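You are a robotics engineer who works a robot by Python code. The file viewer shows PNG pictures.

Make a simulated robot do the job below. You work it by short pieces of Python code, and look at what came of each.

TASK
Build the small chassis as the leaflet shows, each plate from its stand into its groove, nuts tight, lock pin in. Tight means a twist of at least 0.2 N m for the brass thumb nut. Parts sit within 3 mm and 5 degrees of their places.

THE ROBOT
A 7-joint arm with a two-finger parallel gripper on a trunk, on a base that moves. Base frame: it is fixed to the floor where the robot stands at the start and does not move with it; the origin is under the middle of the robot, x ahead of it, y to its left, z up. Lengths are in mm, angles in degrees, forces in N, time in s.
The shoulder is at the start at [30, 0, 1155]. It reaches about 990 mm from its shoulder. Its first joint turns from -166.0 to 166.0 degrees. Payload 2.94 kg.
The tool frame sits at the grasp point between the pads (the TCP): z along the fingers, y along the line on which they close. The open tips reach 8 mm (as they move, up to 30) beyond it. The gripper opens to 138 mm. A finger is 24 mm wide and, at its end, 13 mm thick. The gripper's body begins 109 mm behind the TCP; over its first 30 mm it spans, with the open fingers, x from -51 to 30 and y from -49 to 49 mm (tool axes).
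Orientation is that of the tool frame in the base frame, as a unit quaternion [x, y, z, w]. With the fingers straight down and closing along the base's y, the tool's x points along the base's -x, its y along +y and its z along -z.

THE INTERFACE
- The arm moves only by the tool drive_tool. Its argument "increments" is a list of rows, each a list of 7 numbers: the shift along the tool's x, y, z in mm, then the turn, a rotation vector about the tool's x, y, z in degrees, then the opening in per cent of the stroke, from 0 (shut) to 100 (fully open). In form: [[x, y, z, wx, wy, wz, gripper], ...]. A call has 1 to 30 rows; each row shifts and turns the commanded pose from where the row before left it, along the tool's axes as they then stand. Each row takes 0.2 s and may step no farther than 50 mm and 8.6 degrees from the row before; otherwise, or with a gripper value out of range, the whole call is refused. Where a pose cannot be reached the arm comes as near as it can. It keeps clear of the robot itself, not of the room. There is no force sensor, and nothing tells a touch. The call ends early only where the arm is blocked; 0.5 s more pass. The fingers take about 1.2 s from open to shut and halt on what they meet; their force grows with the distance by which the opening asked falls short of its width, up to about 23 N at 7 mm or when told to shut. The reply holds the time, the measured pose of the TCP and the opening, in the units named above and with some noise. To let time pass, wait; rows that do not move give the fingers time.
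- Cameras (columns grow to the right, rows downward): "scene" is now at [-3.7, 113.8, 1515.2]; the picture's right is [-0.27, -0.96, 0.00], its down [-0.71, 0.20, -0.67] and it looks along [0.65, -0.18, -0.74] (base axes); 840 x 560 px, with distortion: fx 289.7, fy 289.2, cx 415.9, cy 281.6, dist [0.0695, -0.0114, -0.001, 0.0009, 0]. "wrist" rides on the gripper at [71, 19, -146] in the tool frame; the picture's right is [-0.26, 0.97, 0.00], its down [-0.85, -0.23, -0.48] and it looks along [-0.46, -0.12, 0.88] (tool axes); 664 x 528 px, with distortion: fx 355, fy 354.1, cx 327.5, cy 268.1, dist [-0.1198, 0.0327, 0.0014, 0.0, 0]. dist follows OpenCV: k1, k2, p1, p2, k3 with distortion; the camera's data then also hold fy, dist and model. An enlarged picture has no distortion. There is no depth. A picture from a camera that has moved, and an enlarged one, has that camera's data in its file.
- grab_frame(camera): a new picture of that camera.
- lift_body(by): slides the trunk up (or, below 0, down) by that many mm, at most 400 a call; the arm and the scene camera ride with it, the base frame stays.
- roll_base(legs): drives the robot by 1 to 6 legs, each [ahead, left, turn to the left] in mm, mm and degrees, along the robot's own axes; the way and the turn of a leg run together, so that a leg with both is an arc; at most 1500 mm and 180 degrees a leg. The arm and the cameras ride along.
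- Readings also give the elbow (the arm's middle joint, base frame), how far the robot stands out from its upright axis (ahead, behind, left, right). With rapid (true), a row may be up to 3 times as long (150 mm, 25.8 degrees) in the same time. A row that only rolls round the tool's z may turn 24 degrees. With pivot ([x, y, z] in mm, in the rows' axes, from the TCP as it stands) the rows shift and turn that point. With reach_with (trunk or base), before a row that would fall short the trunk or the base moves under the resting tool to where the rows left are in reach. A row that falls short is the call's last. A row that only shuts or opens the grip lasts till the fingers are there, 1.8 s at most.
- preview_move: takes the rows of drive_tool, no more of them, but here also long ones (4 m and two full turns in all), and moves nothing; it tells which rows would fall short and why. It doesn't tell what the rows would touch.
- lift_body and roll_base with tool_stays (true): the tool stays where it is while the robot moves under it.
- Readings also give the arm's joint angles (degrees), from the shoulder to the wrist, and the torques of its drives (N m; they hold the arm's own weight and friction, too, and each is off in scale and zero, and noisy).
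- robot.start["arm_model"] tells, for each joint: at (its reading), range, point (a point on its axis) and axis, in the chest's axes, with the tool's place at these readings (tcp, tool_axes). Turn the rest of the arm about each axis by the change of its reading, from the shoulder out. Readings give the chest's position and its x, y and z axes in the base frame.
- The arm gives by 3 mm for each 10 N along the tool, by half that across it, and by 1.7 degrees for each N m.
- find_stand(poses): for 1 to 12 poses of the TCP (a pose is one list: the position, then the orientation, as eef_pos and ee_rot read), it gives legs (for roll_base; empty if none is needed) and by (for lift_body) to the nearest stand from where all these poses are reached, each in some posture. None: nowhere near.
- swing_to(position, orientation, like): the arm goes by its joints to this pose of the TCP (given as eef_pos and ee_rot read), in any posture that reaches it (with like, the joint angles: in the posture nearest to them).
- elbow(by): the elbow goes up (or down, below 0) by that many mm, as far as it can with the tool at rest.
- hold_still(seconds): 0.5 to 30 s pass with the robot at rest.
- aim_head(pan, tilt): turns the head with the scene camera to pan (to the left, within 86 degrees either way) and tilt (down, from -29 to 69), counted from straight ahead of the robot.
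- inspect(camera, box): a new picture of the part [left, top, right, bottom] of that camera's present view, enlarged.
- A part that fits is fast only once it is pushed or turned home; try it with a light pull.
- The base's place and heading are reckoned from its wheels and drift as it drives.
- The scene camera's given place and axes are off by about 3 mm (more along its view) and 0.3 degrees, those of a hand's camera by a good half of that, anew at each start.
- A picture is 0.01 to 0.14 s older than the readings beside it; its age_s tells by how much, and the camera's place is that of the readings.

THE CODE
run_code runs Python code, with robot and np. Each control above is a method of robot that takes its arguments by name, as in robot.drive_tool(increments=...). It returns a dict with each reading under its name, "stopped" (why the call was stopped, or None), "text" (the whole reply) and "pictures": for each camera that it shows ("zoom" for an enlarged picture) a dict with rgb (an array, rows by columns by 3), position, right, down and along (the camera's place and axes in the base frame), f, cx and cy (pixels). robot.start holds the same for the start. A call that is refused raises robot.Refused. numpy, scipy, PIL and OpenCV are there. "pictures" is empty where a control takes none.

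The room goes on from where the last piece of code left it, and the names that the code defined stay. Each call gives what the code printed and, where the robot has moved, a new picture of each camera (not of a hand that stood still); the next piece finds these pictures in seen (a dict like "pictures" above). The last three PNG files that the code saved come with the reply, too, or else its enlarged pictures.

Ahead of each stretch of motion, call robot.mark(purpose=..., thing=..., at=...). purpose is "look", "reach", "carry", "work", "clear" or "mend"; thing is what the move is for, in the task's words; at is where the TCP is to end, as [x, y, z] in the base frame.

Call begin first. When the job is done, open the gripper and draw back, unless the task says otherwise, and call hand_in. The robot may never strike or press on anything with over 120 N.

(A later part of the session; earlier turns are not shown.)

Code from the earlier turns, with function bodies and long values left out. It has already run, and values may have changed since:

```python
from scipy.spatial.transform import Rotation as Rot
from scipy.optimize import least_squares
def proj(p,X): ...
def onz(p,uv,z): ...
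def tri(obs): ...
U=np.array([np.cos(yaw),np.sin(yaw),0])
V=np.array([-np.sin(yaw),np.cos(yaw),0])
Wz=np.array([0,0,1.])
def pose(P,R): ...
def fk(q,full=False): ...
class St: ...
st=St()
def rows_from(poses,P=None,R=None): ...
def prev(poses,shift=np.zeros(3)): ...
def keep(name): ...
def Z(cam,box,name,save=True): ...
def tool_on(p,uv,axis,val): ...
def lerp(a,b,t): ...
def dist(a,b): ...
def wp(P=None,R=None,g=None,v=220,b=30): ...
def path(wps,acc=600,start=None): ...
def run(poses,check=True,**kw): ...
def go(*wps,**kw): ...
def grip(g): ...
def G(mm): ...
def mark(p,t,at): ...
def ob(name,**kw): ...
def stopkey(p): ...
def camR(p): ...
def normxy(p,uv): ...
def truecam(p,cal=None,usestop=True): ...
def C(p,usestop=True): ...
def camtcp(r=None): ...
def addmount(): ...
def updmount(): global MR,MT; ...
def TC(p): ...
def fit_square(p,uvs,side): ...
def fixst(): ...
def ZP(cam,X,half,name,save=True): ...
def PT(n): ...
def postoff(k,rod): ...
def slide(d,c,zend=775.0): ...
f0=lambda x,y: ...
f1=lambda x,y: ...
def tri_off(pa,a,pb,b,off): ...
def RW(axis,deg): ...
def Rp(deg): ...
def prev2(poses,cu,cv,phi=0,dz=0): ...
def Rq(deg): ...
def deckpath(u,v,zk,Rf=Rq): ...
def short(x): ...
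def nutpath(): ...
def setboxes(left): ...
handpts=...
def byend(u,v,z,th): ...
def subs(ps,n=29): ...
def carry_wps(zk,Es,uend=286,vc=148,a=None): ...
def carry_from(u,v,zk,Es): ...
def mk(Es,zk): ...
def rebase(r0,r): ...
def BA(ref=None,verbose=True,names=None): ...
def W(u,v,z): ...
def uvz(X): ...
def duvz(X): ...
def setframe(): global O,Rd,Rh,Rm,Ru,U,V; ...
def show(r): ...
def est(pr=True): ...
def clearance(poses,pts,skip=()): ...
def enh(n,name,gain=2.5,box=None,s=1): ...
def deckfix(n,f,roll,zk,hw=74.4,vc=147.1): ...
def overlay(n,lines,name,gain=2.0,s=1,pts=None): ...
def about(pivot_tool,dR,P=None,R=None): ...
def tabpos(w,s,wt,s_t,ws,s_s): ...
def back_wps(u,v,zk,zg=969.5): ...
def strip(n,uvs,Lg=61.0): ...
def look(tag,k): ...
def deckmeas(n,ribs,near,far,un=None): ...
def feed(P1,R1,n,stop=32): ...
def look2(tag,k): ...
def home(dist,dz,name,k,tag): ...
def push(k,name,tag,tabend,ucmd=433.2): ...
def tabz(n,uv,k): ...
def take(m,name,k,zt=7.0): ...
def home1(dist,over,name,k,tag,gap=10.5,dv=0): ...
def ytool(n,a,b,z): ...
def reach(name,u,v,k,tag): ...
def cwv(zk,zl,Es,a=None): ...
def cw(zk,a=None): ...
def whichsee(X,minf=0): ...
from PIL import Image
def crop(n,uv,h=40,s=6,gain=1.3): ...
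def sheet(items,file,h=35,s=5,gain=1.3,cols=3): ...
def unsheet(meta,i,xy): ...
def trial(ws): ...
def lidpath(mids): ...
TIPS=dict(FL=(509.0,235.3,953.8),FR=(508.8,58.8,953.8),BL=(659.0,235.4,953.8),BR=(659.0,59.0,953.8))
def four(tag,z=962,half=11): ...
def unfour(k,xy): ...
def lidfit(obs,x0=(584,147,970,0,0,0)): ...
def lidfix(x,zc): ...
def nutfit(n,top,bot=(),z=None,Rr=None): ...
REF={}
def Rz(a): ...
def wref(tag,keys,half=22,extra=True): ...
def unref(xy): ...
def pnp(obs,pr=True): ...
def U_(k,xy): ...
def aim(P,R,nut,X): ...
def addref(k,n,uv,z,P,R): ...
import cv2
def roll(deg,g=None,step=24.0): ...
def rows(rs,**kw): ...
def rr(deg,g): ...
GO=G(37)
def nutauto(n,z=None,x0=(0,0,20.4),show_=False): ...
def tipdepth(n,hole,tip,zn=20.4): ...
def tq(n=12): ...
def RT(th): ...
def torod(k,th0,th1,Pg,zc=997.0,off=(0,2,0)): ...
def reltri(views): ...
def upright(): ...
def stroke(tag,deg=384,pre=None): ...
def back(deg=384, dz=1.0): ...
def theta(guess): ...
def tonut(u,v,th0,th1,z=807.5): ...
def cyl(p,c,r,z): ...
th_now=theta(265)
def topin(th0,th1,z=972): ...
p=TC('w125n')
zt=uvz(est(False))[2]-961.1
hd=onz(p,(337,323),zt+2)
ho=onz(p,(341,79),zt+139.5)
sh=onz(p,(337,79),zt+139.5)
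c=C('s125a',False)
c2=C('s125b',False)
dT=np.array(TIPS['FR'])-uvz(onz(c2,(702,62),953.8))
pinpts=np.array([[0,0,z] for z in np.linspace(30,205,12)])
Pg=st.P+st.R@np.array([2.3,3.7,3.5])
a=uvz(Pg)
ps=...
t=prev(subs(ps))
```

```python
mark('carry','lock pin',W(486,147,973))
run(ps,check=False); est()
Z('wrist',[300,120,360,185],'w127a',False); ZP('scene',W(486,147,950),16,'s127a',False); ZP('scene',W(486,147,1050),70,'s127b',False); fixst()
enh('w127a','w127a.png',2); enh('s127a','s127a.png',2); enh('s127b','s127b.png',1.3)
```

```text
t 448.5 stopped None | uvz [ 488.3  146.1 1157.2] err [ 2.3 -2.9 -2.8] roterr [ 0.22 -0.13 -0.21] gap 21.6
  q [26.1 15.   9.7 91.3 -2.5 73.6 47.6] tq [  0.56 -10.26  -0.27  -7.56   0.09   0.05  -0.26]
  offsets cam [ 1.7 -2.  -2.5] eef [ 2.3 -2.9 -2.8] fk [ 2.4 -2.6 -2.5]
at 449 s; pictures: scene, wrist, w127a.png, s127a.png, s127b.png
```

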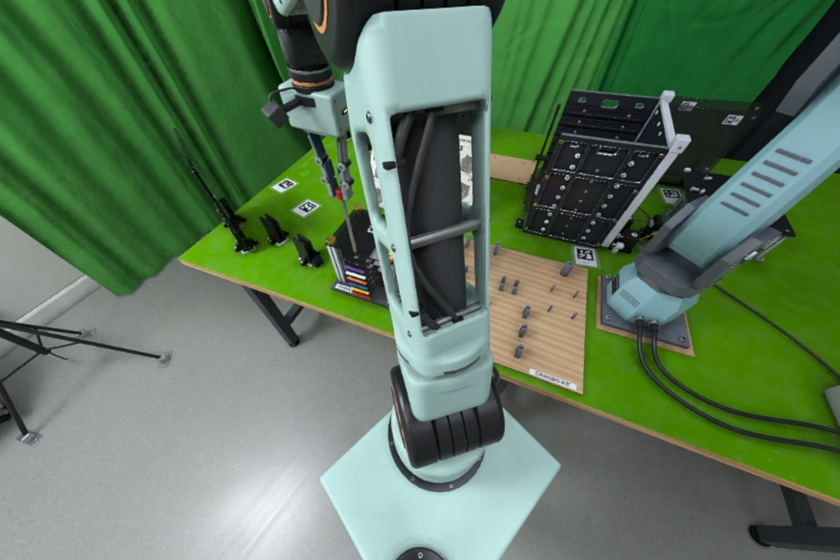

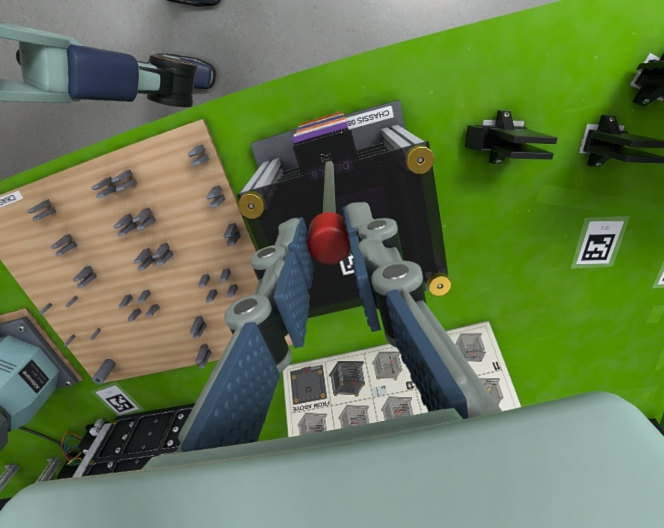

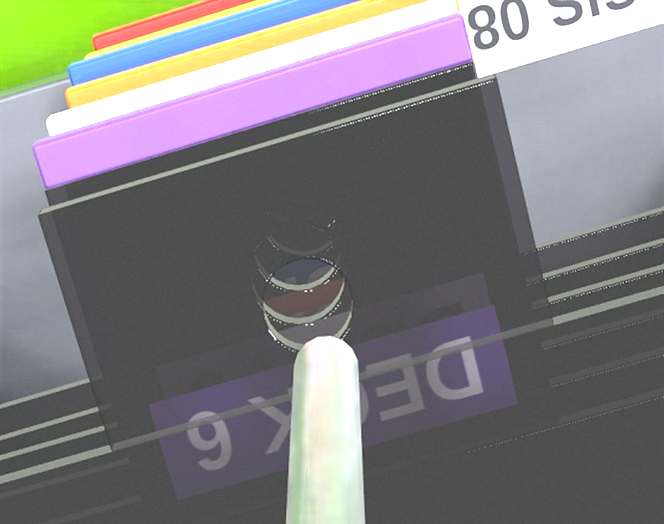

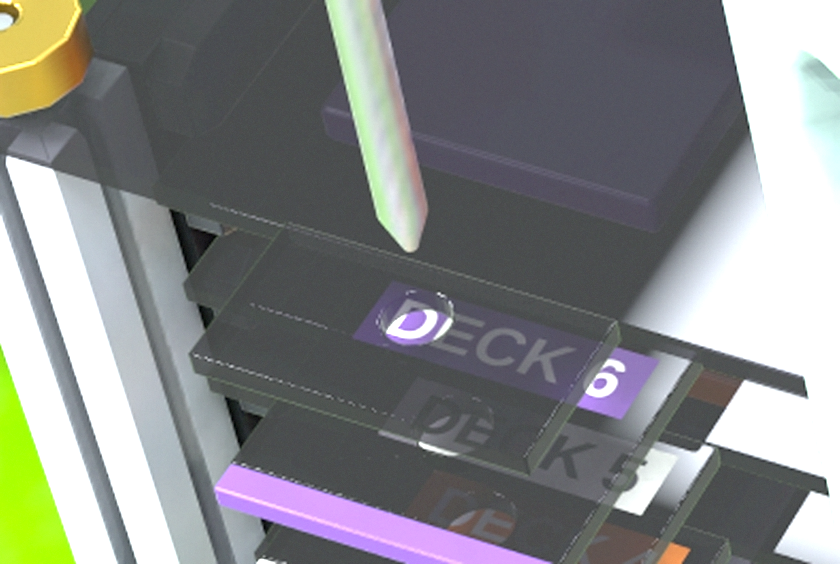

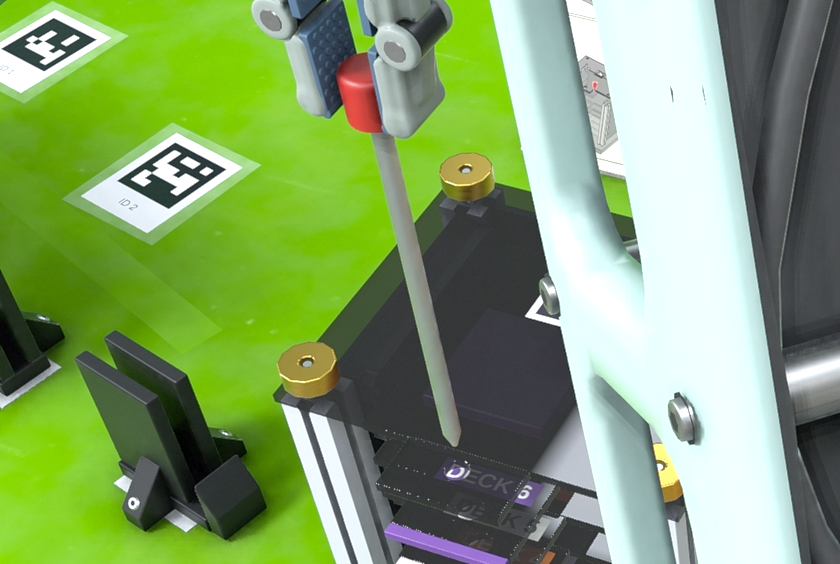

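```python
X=reltri([('s127a',(402,211),'hL',(415,317)),('w127a',(326,367),'hL',(307,304))]); print('cone base - hole',X-REF['hL'])
hd=onz(TC('w126n'),(328,354),13.7); print('head in tool',hd)
P,R=pnp([('hL','w127a',(307,304)),('aL','w127a',(494,82)),('aR','w127a',(39,215)),('bR','w127a',(112,451)),('bL','w127a',(556,322))])
p=TC('w127a'); zb=(R.T@(W(*X)-P))[2]; cb=onz(p,(326,367),zb); print('cone base in tool',cb,(R.T@(W(*X)-P)).round(2))
ax=R@(cb-hd); ax/=np.linalg.norm(ax); print('pin axis (u,v) tilt deg',np.degrees(duvz(ax)[:2]).round(2))
c=C('s127a',False); off=np.array([415,317])-proj(c,W(*REF['hL']))[0]
s=least_squares(lambda t:proj(c,W(*X)+ax*t[0])[0]+off-[411,247],[8.]); print('cone length',s.x,s.fun)
c=C('s127b',False); print('scene check head bottom',proj(c,P+R@np.array([hd[0],hd[1],31.7]))[0],proj(c,W(*X))[0])
p=C('w127a',False)
for nm,uv,z_ in[('lid',(307,304),941),('6',(304,276),913.8),('5',(299,244),889.8)]: print(nm,uvz(onz(p,uv,z_))-uvz(onz(p,(307,304),941)))
```

```text
s127a hL offset mm [-0.7 -1. ]
w127a hL offset mm [ 0.5 -0.3]
point [488.91 148.05 960.46] res [-0.1   0.05 -0.04  0.09]
cone base - hole [ 4.353  1.171 19.457]
head in tool [-0.359  0.193 13.7  ]
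tool [ 487.5   146.31 1156.95] vs cmd [ 1.5  -2.69 -3.05] tilt [0.09 0.23] res mm [ 0.3  0.   0.1 -0.3 -0.2 -0.1  0.3  0.1 -0.5  0.3]
cone base in tool [ -0.893   0.745 196.502] [ -1.09   0.95 196.5 ]
pin axis (u,v) tilt deg [0.26 0.4 ]
cone length [8.186] [-1.154  0.271]
scene check head bottom [378.814 118.288] [453.034 434.477]
lid [0. 0. 0.]
6 [  1.343  -0.767 -27.2  ]
5 [  1.049  -1.432 -51.2  ]
at 449 s; pictures: none, as the robot has not moved
```

```python
dR=Rot.from_rotvec(np.cross(ax,-Wz)).as_matrix()
P1,R1=about([-1,0.8,196.5],dR); P1=P1+(485.7-X[0])*U+(146.6-X[1])*V
go(wp(P1-7*Wz,R1,v=25,b=3),wp(P1-30*Wz,v=40,b=5),wp(P1-62*Wz,v=55)); est()
Z('wrist',[295,120,365,205],'w128a',False); ZP('scene',W(486,147,900),30,'s128a',False); fixst()
enh('w128a','w128a.png',2); enh('s128a','s128a.png',2)
```

```text
8 rows
t 450.5 stopped None | uvz [ 485.9  147.6 1096.3] err [ 2.2 -1.3 -1.7] roterr [ 0.54  0.07 -0.21] gap 21.6
  q [28.2 17.9 12.5 97.8 -3.9 64.9 49. ] tq [  0.74 -10.38   0.12  -7.07   0.25   0.01  -0.25]
  offsets cam [ 1.9 -1.  -1.2] eef [ 2.2 -1.3 -1.7] fk [ 2.4 -1.8 -1.5]
at 451 s; pictures: scene, wrist, w128a.png, s128a.png
```

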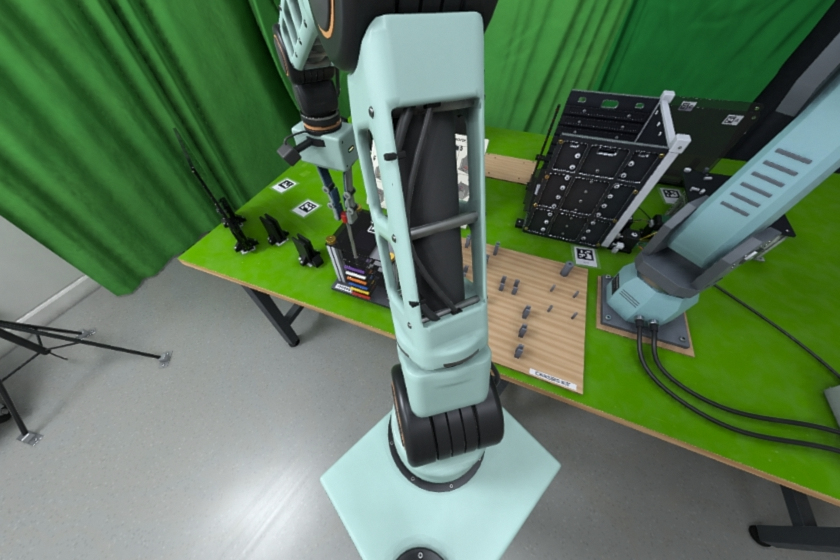

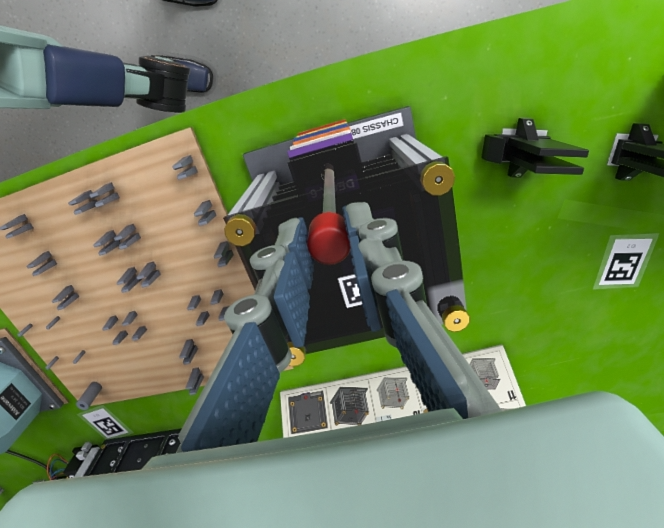

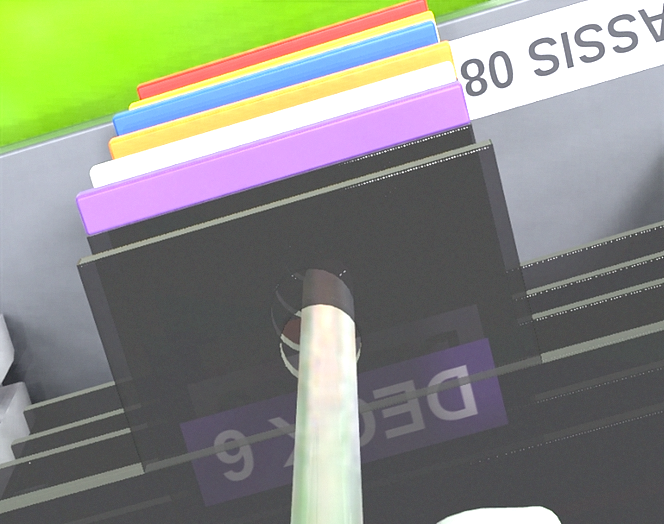

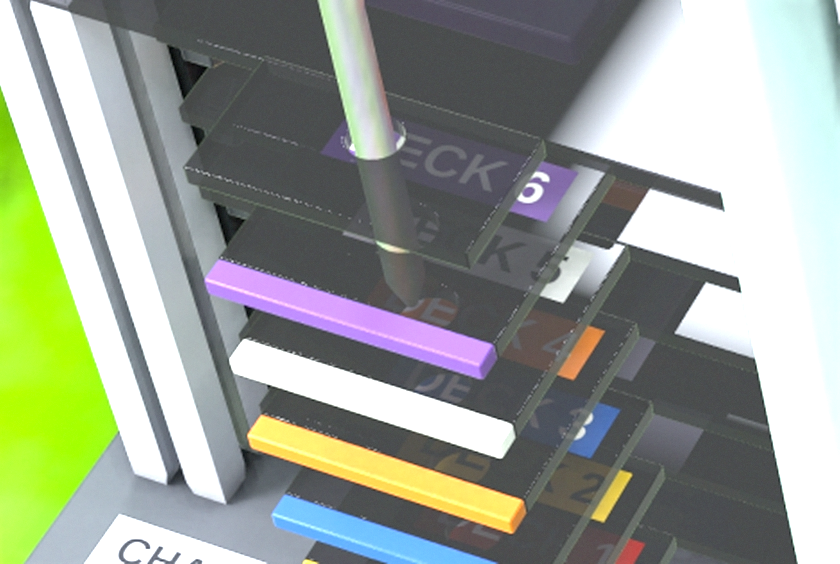

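```python
P1,R1=about([0,0,30],RW(U,-0.25)); P1=P1+0.5*U-0.9*V
go(wp(P1-2*Wz,R1,v=20,b=1),wp(P1-106*Wz,v=60)); est()
Z('wrist',[285,130,375,250],'w129a',False); ZP('scene',W(486,147,850),42,'s129a',False); fixst()
enh('w129a','w129a.png',2); enh('s129a','s129a.png',2)
```

```text
10 rows
t 453.0 stopped None | uvz [487.4 146.6 989.8] err [ 3.2 -1.6 -2.2] roterr [ 0.2  -0.12 -0.21] gap 21.6
  q [ 26.5  25.7  10.6 105.4  -6.2  49.9  50.8] tq [  0.38 -11.39   0.04  -6.35   0.13   0.24  -0.19]
  offsets cam [ 3.  -2.4 -2.2] eef [ 3.2 -1.6 -2.2] fk [ 2.6 -3.  -1.4]
at 453 s; pictures: scene, wrist, w129a.png, s129a.png
```

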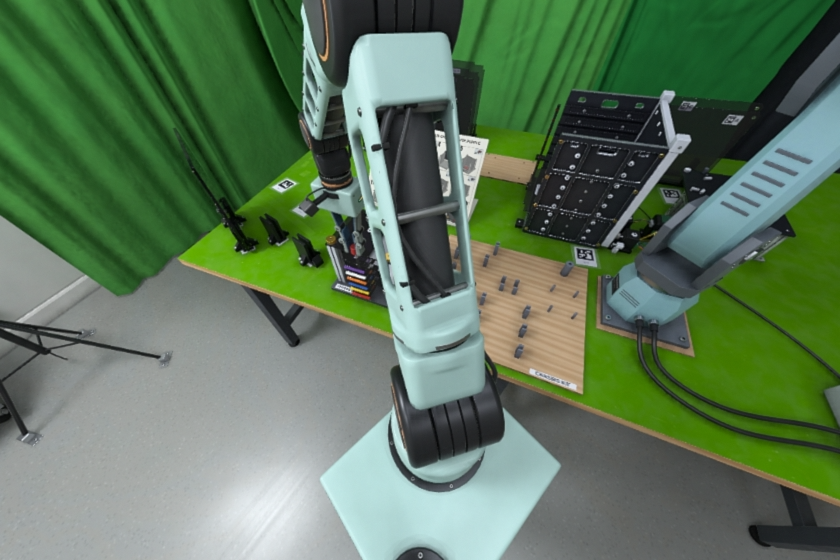

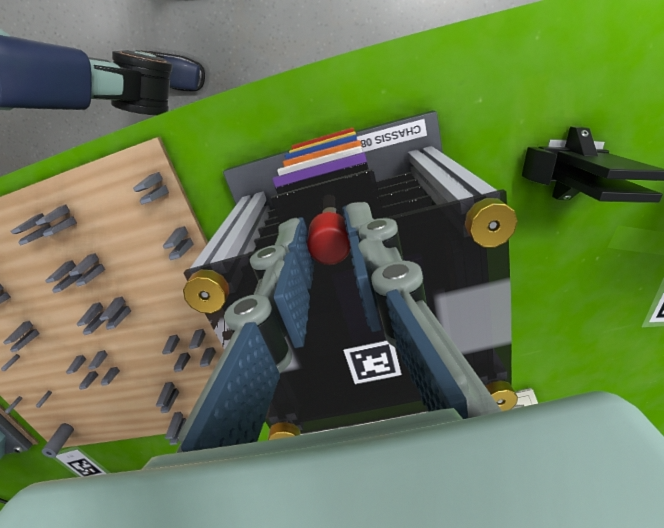

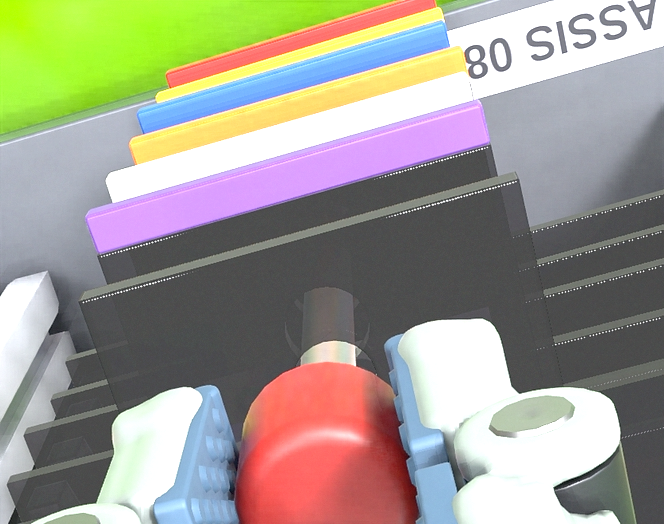

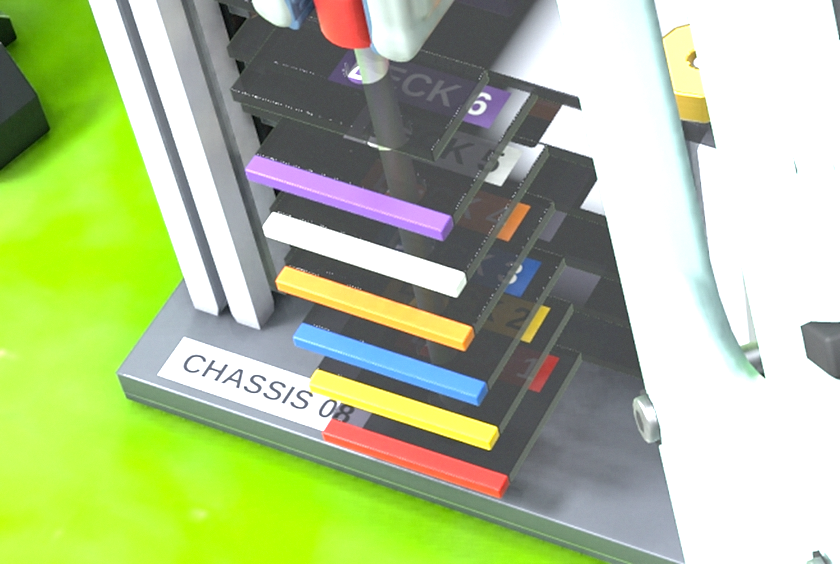

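```python
mark('work','lock pin',W(486,147,973))
go(wp(st.P-0.7*U-5*Wz,v=30,b=2),wp(st.P-0.7*U-19.5*Wz,v=25)); est()
Z('wrist',[285,150,375,275],'w130a',False); ZP('scene',W(486,147,945),16,'s130a',False); fixst()
enh('w130a','w130a.png',2); enh('s130a','s130a.png',2)
```

```text
5 rows
t 454.3 stopped None | uvz [485.9 146.8 973.5] err [ 2.4 -1.4  1. ] roterr [ 0.2  -0.12 -0.21] gap 21.6
  q [ 26.1  27.3  10.2 106.3  -6.5  47.3  51.2] tq [  0.07 -10.85  -0.04  -5.39   0.16  -0.07  -0.18]
  offsets cam [ 2.5 -1.9  2.2] eef [ 2.4 -1.4  1. ] fk [ 2.6 -2.5  0.6]
at 454 s; pictures: scene, wrist, w130a.png, s130a.png
```

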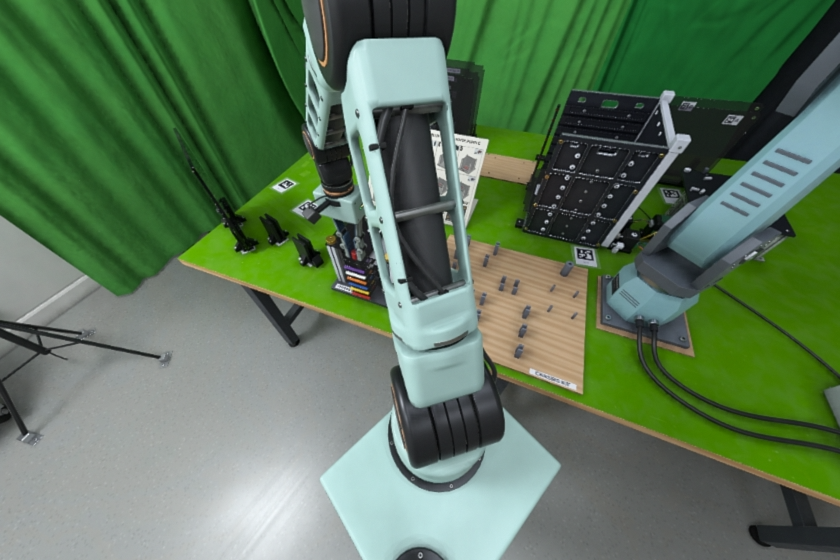

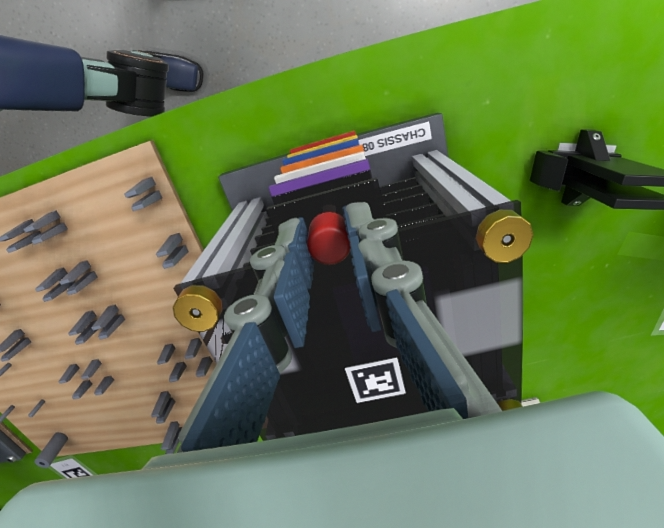

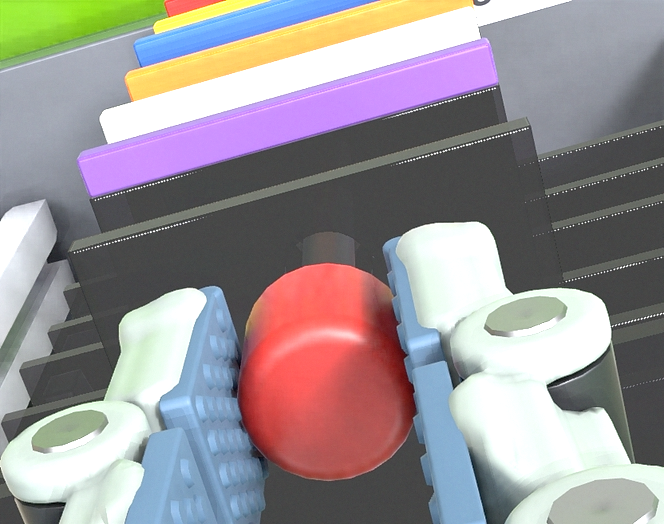

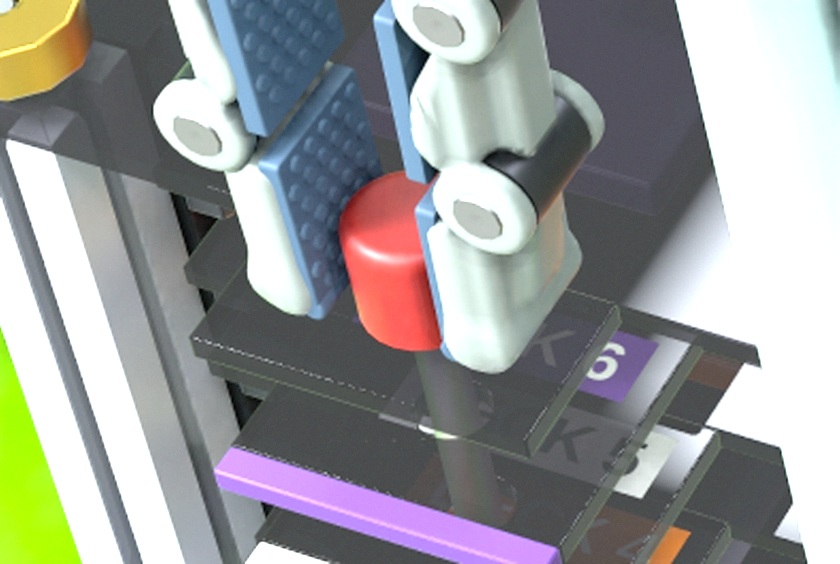

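```python
c=C('s130a',False); off=np.array([191,339])-proj(c,W(*REF['aL']))[0]; off2=np.array([526,442])-proj(c,W(*REF['aR']))[0]; print(off,off2); off=(off+off2)/2
P,R=pnp([('aL','w130a',(530,127)),('aR','w130a',(69,254))])
hd=onz(TC('w130a'),(327,399),13.7); Hc=uvz(P+R@hd); print('head',hd,Hc)
im=np.array(Image.open('s130a.png').convert('RGB'))
for r_,z_ in[(11,Hc[2]),(11,942.5),(9.5,941)]:
    cv2.polylines(im,[np.round(cyl(c,Hc,r_,z_)+off).astype(np.int32)],True,(255,255,0),1)
Image.fromarray(im[130:400,270:600]).resize((990,810),Image.LANCZOS).save('a.png')
```

```text
[-3.511 -4.293] [-2.748 -5.382]
tool [484.48 145.26 972.59] vs cmd [ 1.   -2.9   0.09] tilt [-0.15 -0.42] res mm [-0.1  0.2  0.1 -0.2]
head [-0.761 -0.013 13.7  ] [485.203 145.147 958.893]
at 454 s; pictures: a.png
```

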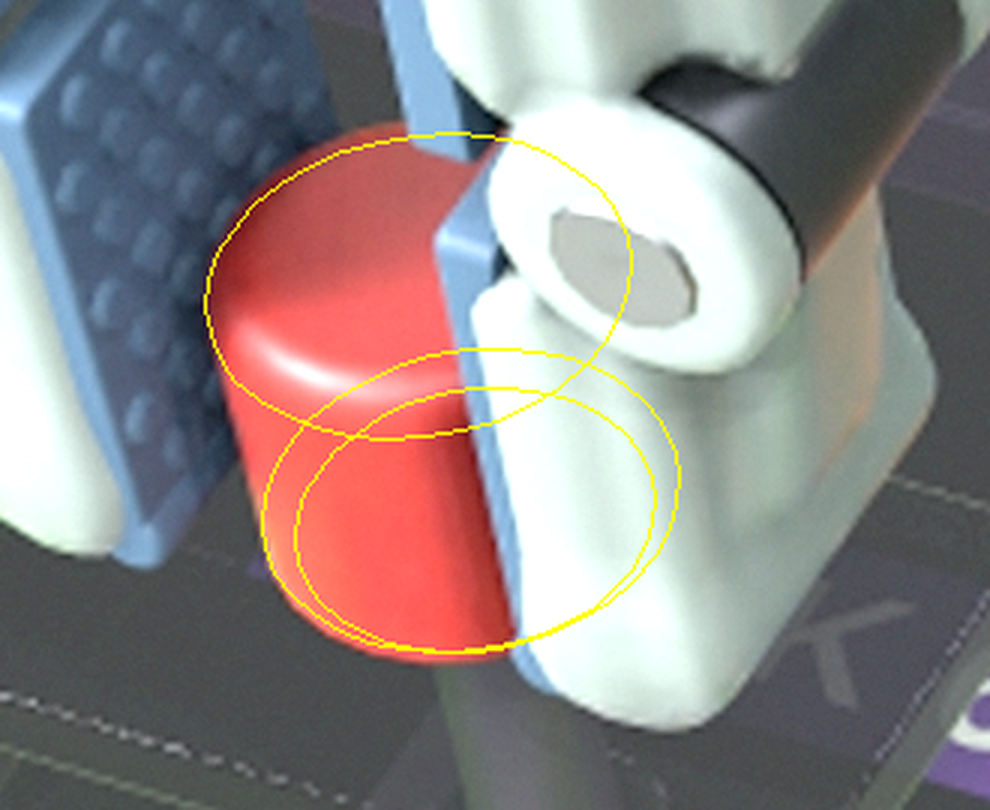

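```python
a=uvz(st.P)+[0,0,2.6]
ps=path([wp(W(a[0],a[1],1025),v=110,b=20),wp(W(455,-90,1075),g=100,v=220)],start=(W(*a),st.R,G(40)))
print(len(ps),clearance(ps[3:],handpts)); t=prev(subs(ps)); print(t); assert 'every' in t
mark('clear','lock pin',W(455,-90,1075))
rows([[0,0,-2.6,0,0,0,0],[0,0,0,0,0,0,G(40)]])
run(ps,check=False)
ZP('scene',W(560,147,870),68,'s131a',False); ZP('scene',W(486,147,860),44,'s131b',False); fixst(); enh('s131a','s131a.png',1.6); enh('s131b','s131b.png',2)
ZP('wrist',W(540,147,870),130,'w131a',False); fixst(); enh('w131a','w131a.png',1.8)
```

```text
9 {}
every row is in reach
t 454.9 stopped None | uvz [485.9 146.1 973.7] err [ 2.4 -2.1 -1.4] roterr [ 0.31 -0.24 -0.21] gap 39.8
  q [ 26.1  27.2  10.2 106.3  -6.5  47.4  51.1] tq [  0.29 -11.05   0.26  -5.97   0.16   0.16  -0.19]
  turn range [170.0, -270.0]
t 457.3 stopped None | uvz [ 455.8  -93.5 1072.4] err [ 0.8 -3.5 -2.6] roterr [0.33 0.11 0.02] gap 137.5
  q [ 44.2  -4.   -1.4 128.7  -0.3  55.6  18. ] tq [ 0.59 -5.52 -0.46 -6.3   0.22  0.03 -0.25]
at 457 s; pictures: scene, wrist, s131a.png, s131b.png, w131a.png
```

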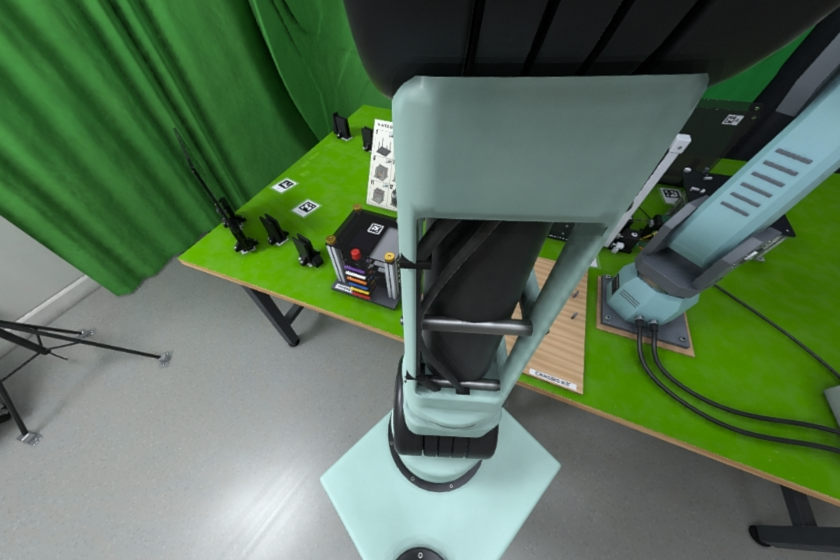

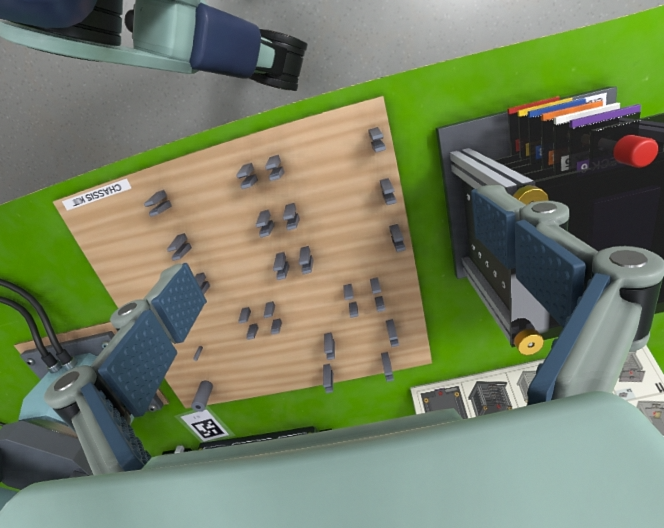

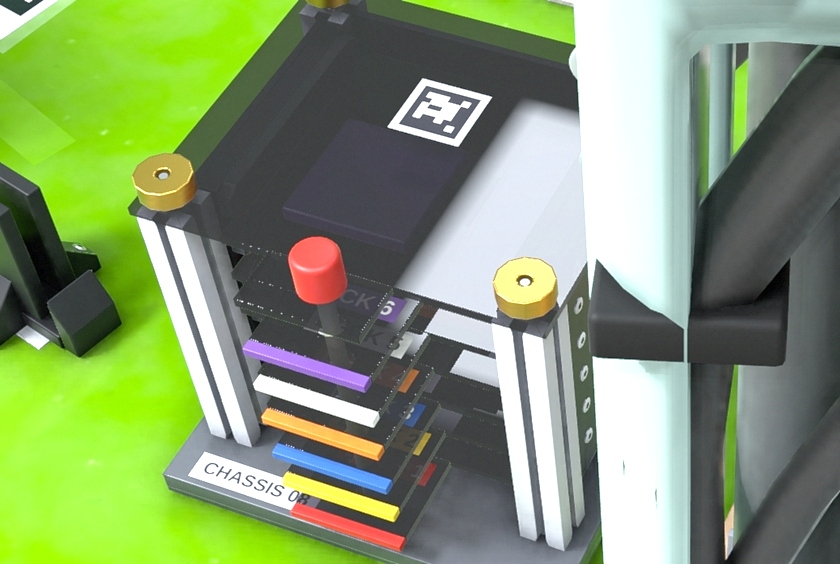

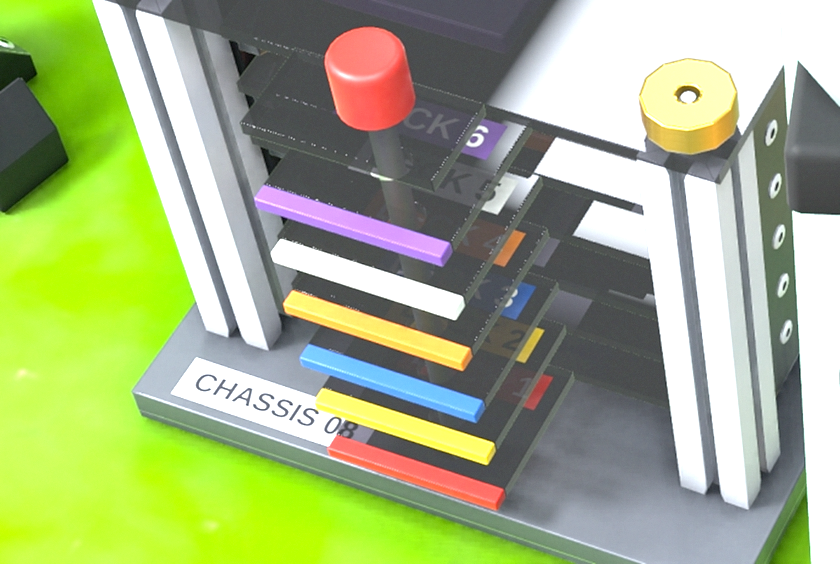

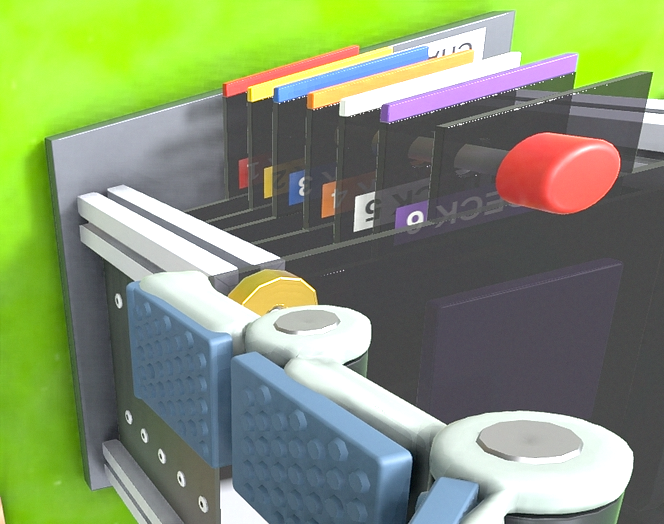

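```python
cs=C('s131b',False); dT=np.array(TIPS['FR'])-uvz(onz(cs,(688,97),953.8)); print('corr',dT.round(1))
print('pin head top',uvz(tri([(cs,(365,57)),(C('w131a',False),(579,174))])[0]).round(1))
for k,uv in zip(range(6),[(572,369),(563,325),(554,280),(546,228),(537,177),(528,122)]):
    print('deck',k+1,'tab base (home 515.8, 117)',(uvz(onz(cs,uv,793.8+24*k))+dT*[1,1,0]).round(1))
print('base front-left top corner',(uvz(onz(cs,(133,391),776.7))+dT*[1,1,0]).round(1))
Z('wrist',[490,310,570,375],'w132a',False); fixst(); enh('w132a','w132a.png',1.4)
Z('scene',[335,195,385,230],'s132a')
```

```text
corr [-0.6 -0.9  0. ]
pin head top [483.  143.6 962.8]
deck 1 tab base (home 515.8, 117) [516.3 117.1 793.8]
deck 2 tab base (home 515.8, 117) [515.6 117.  817.8]
deck 3 tab base (home 515.8, 117) [514.6 116.7 841.8]
deck 4 tab base (home 515.8, 117) [515.6 116.9 865.8]
deck 5 tab base (home 515.8, 117) [515.2 116.6 889.8]
deck 6 tab base (home 515.8, 117) [515.5 116.5 913.8]
base front-left top corner [465.8 256.2 776.7]
at 457 s; pictures: w132a.png, s132a.png
```

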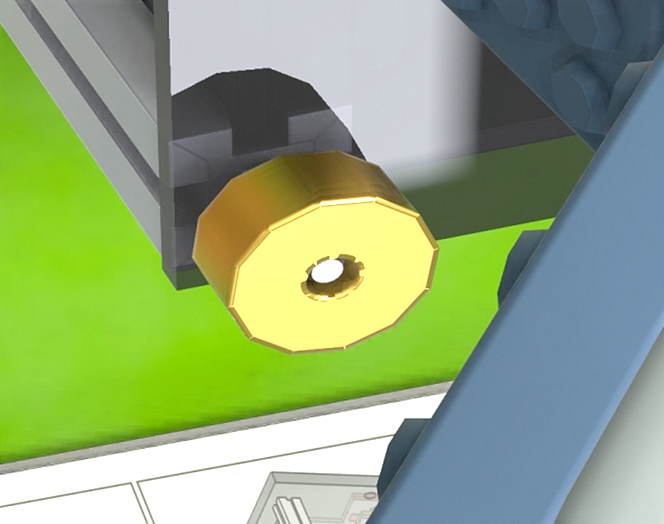

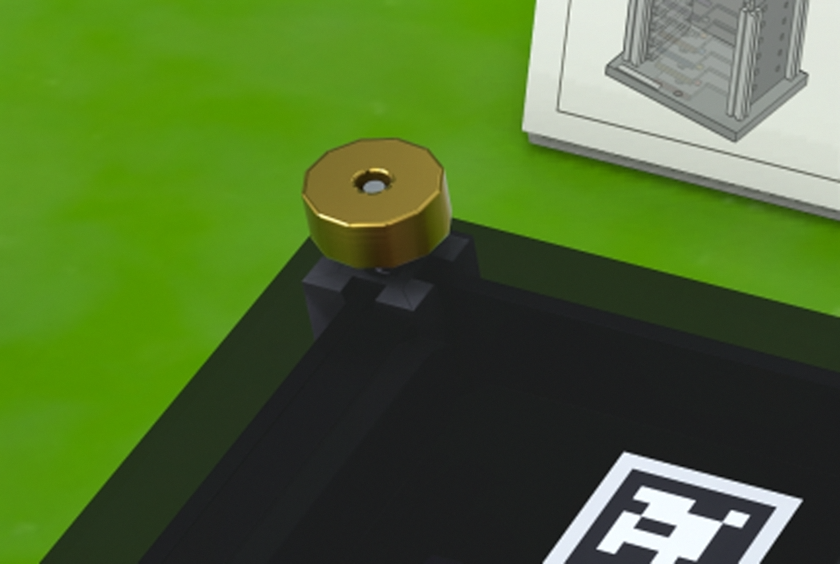

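```python
ZP('scene',W(486,147,950),14,'s133a',False); ZP('wrist',W(486,147,950),48,'w133a',False); fixst(); enh('s133a','s133a.png',2); enh('w133a','w133a.png',2)
```

```text
at 457 s; pictures: s133a.png, w133a.png
```

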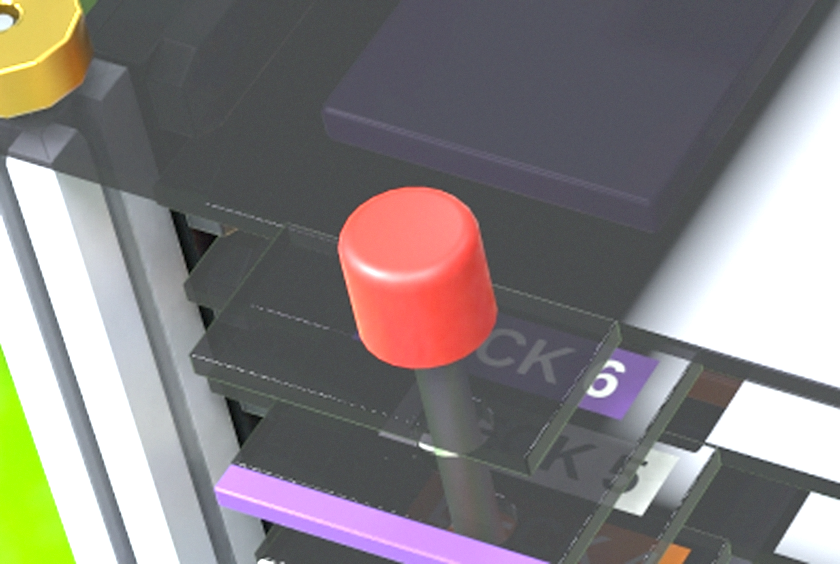

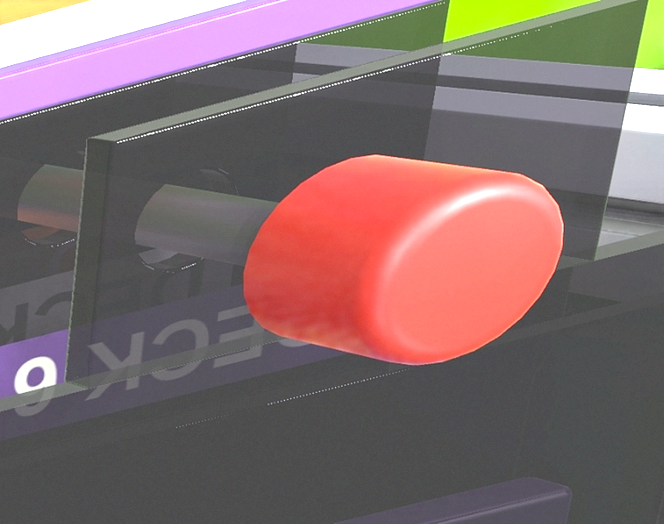

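```python
X=reltri([('s133a',(408,232),'aR',(527,459)),('w133a',(474,273),'aR',(116,143))]); print('head top',X.round(1),'vs base hole (486.2,147.3), lid hole',REF['hL'].round(1))
```

```text
s133a aR offset mm [-0.3 -0.9]
w133a aR offset mm [ 2.  -0.3]
point [485.3  145.32 960.69] res [0.02 0.03 0.03 0.02]
head top [485.3 145.3 960.7] vs base hole (486.2,147.3), lid hole [484.6 146.9 941. ]
at 457 s; pictures: none, as the robot has not moved
```

Request:
hand_in()

```text
Handed in.
```

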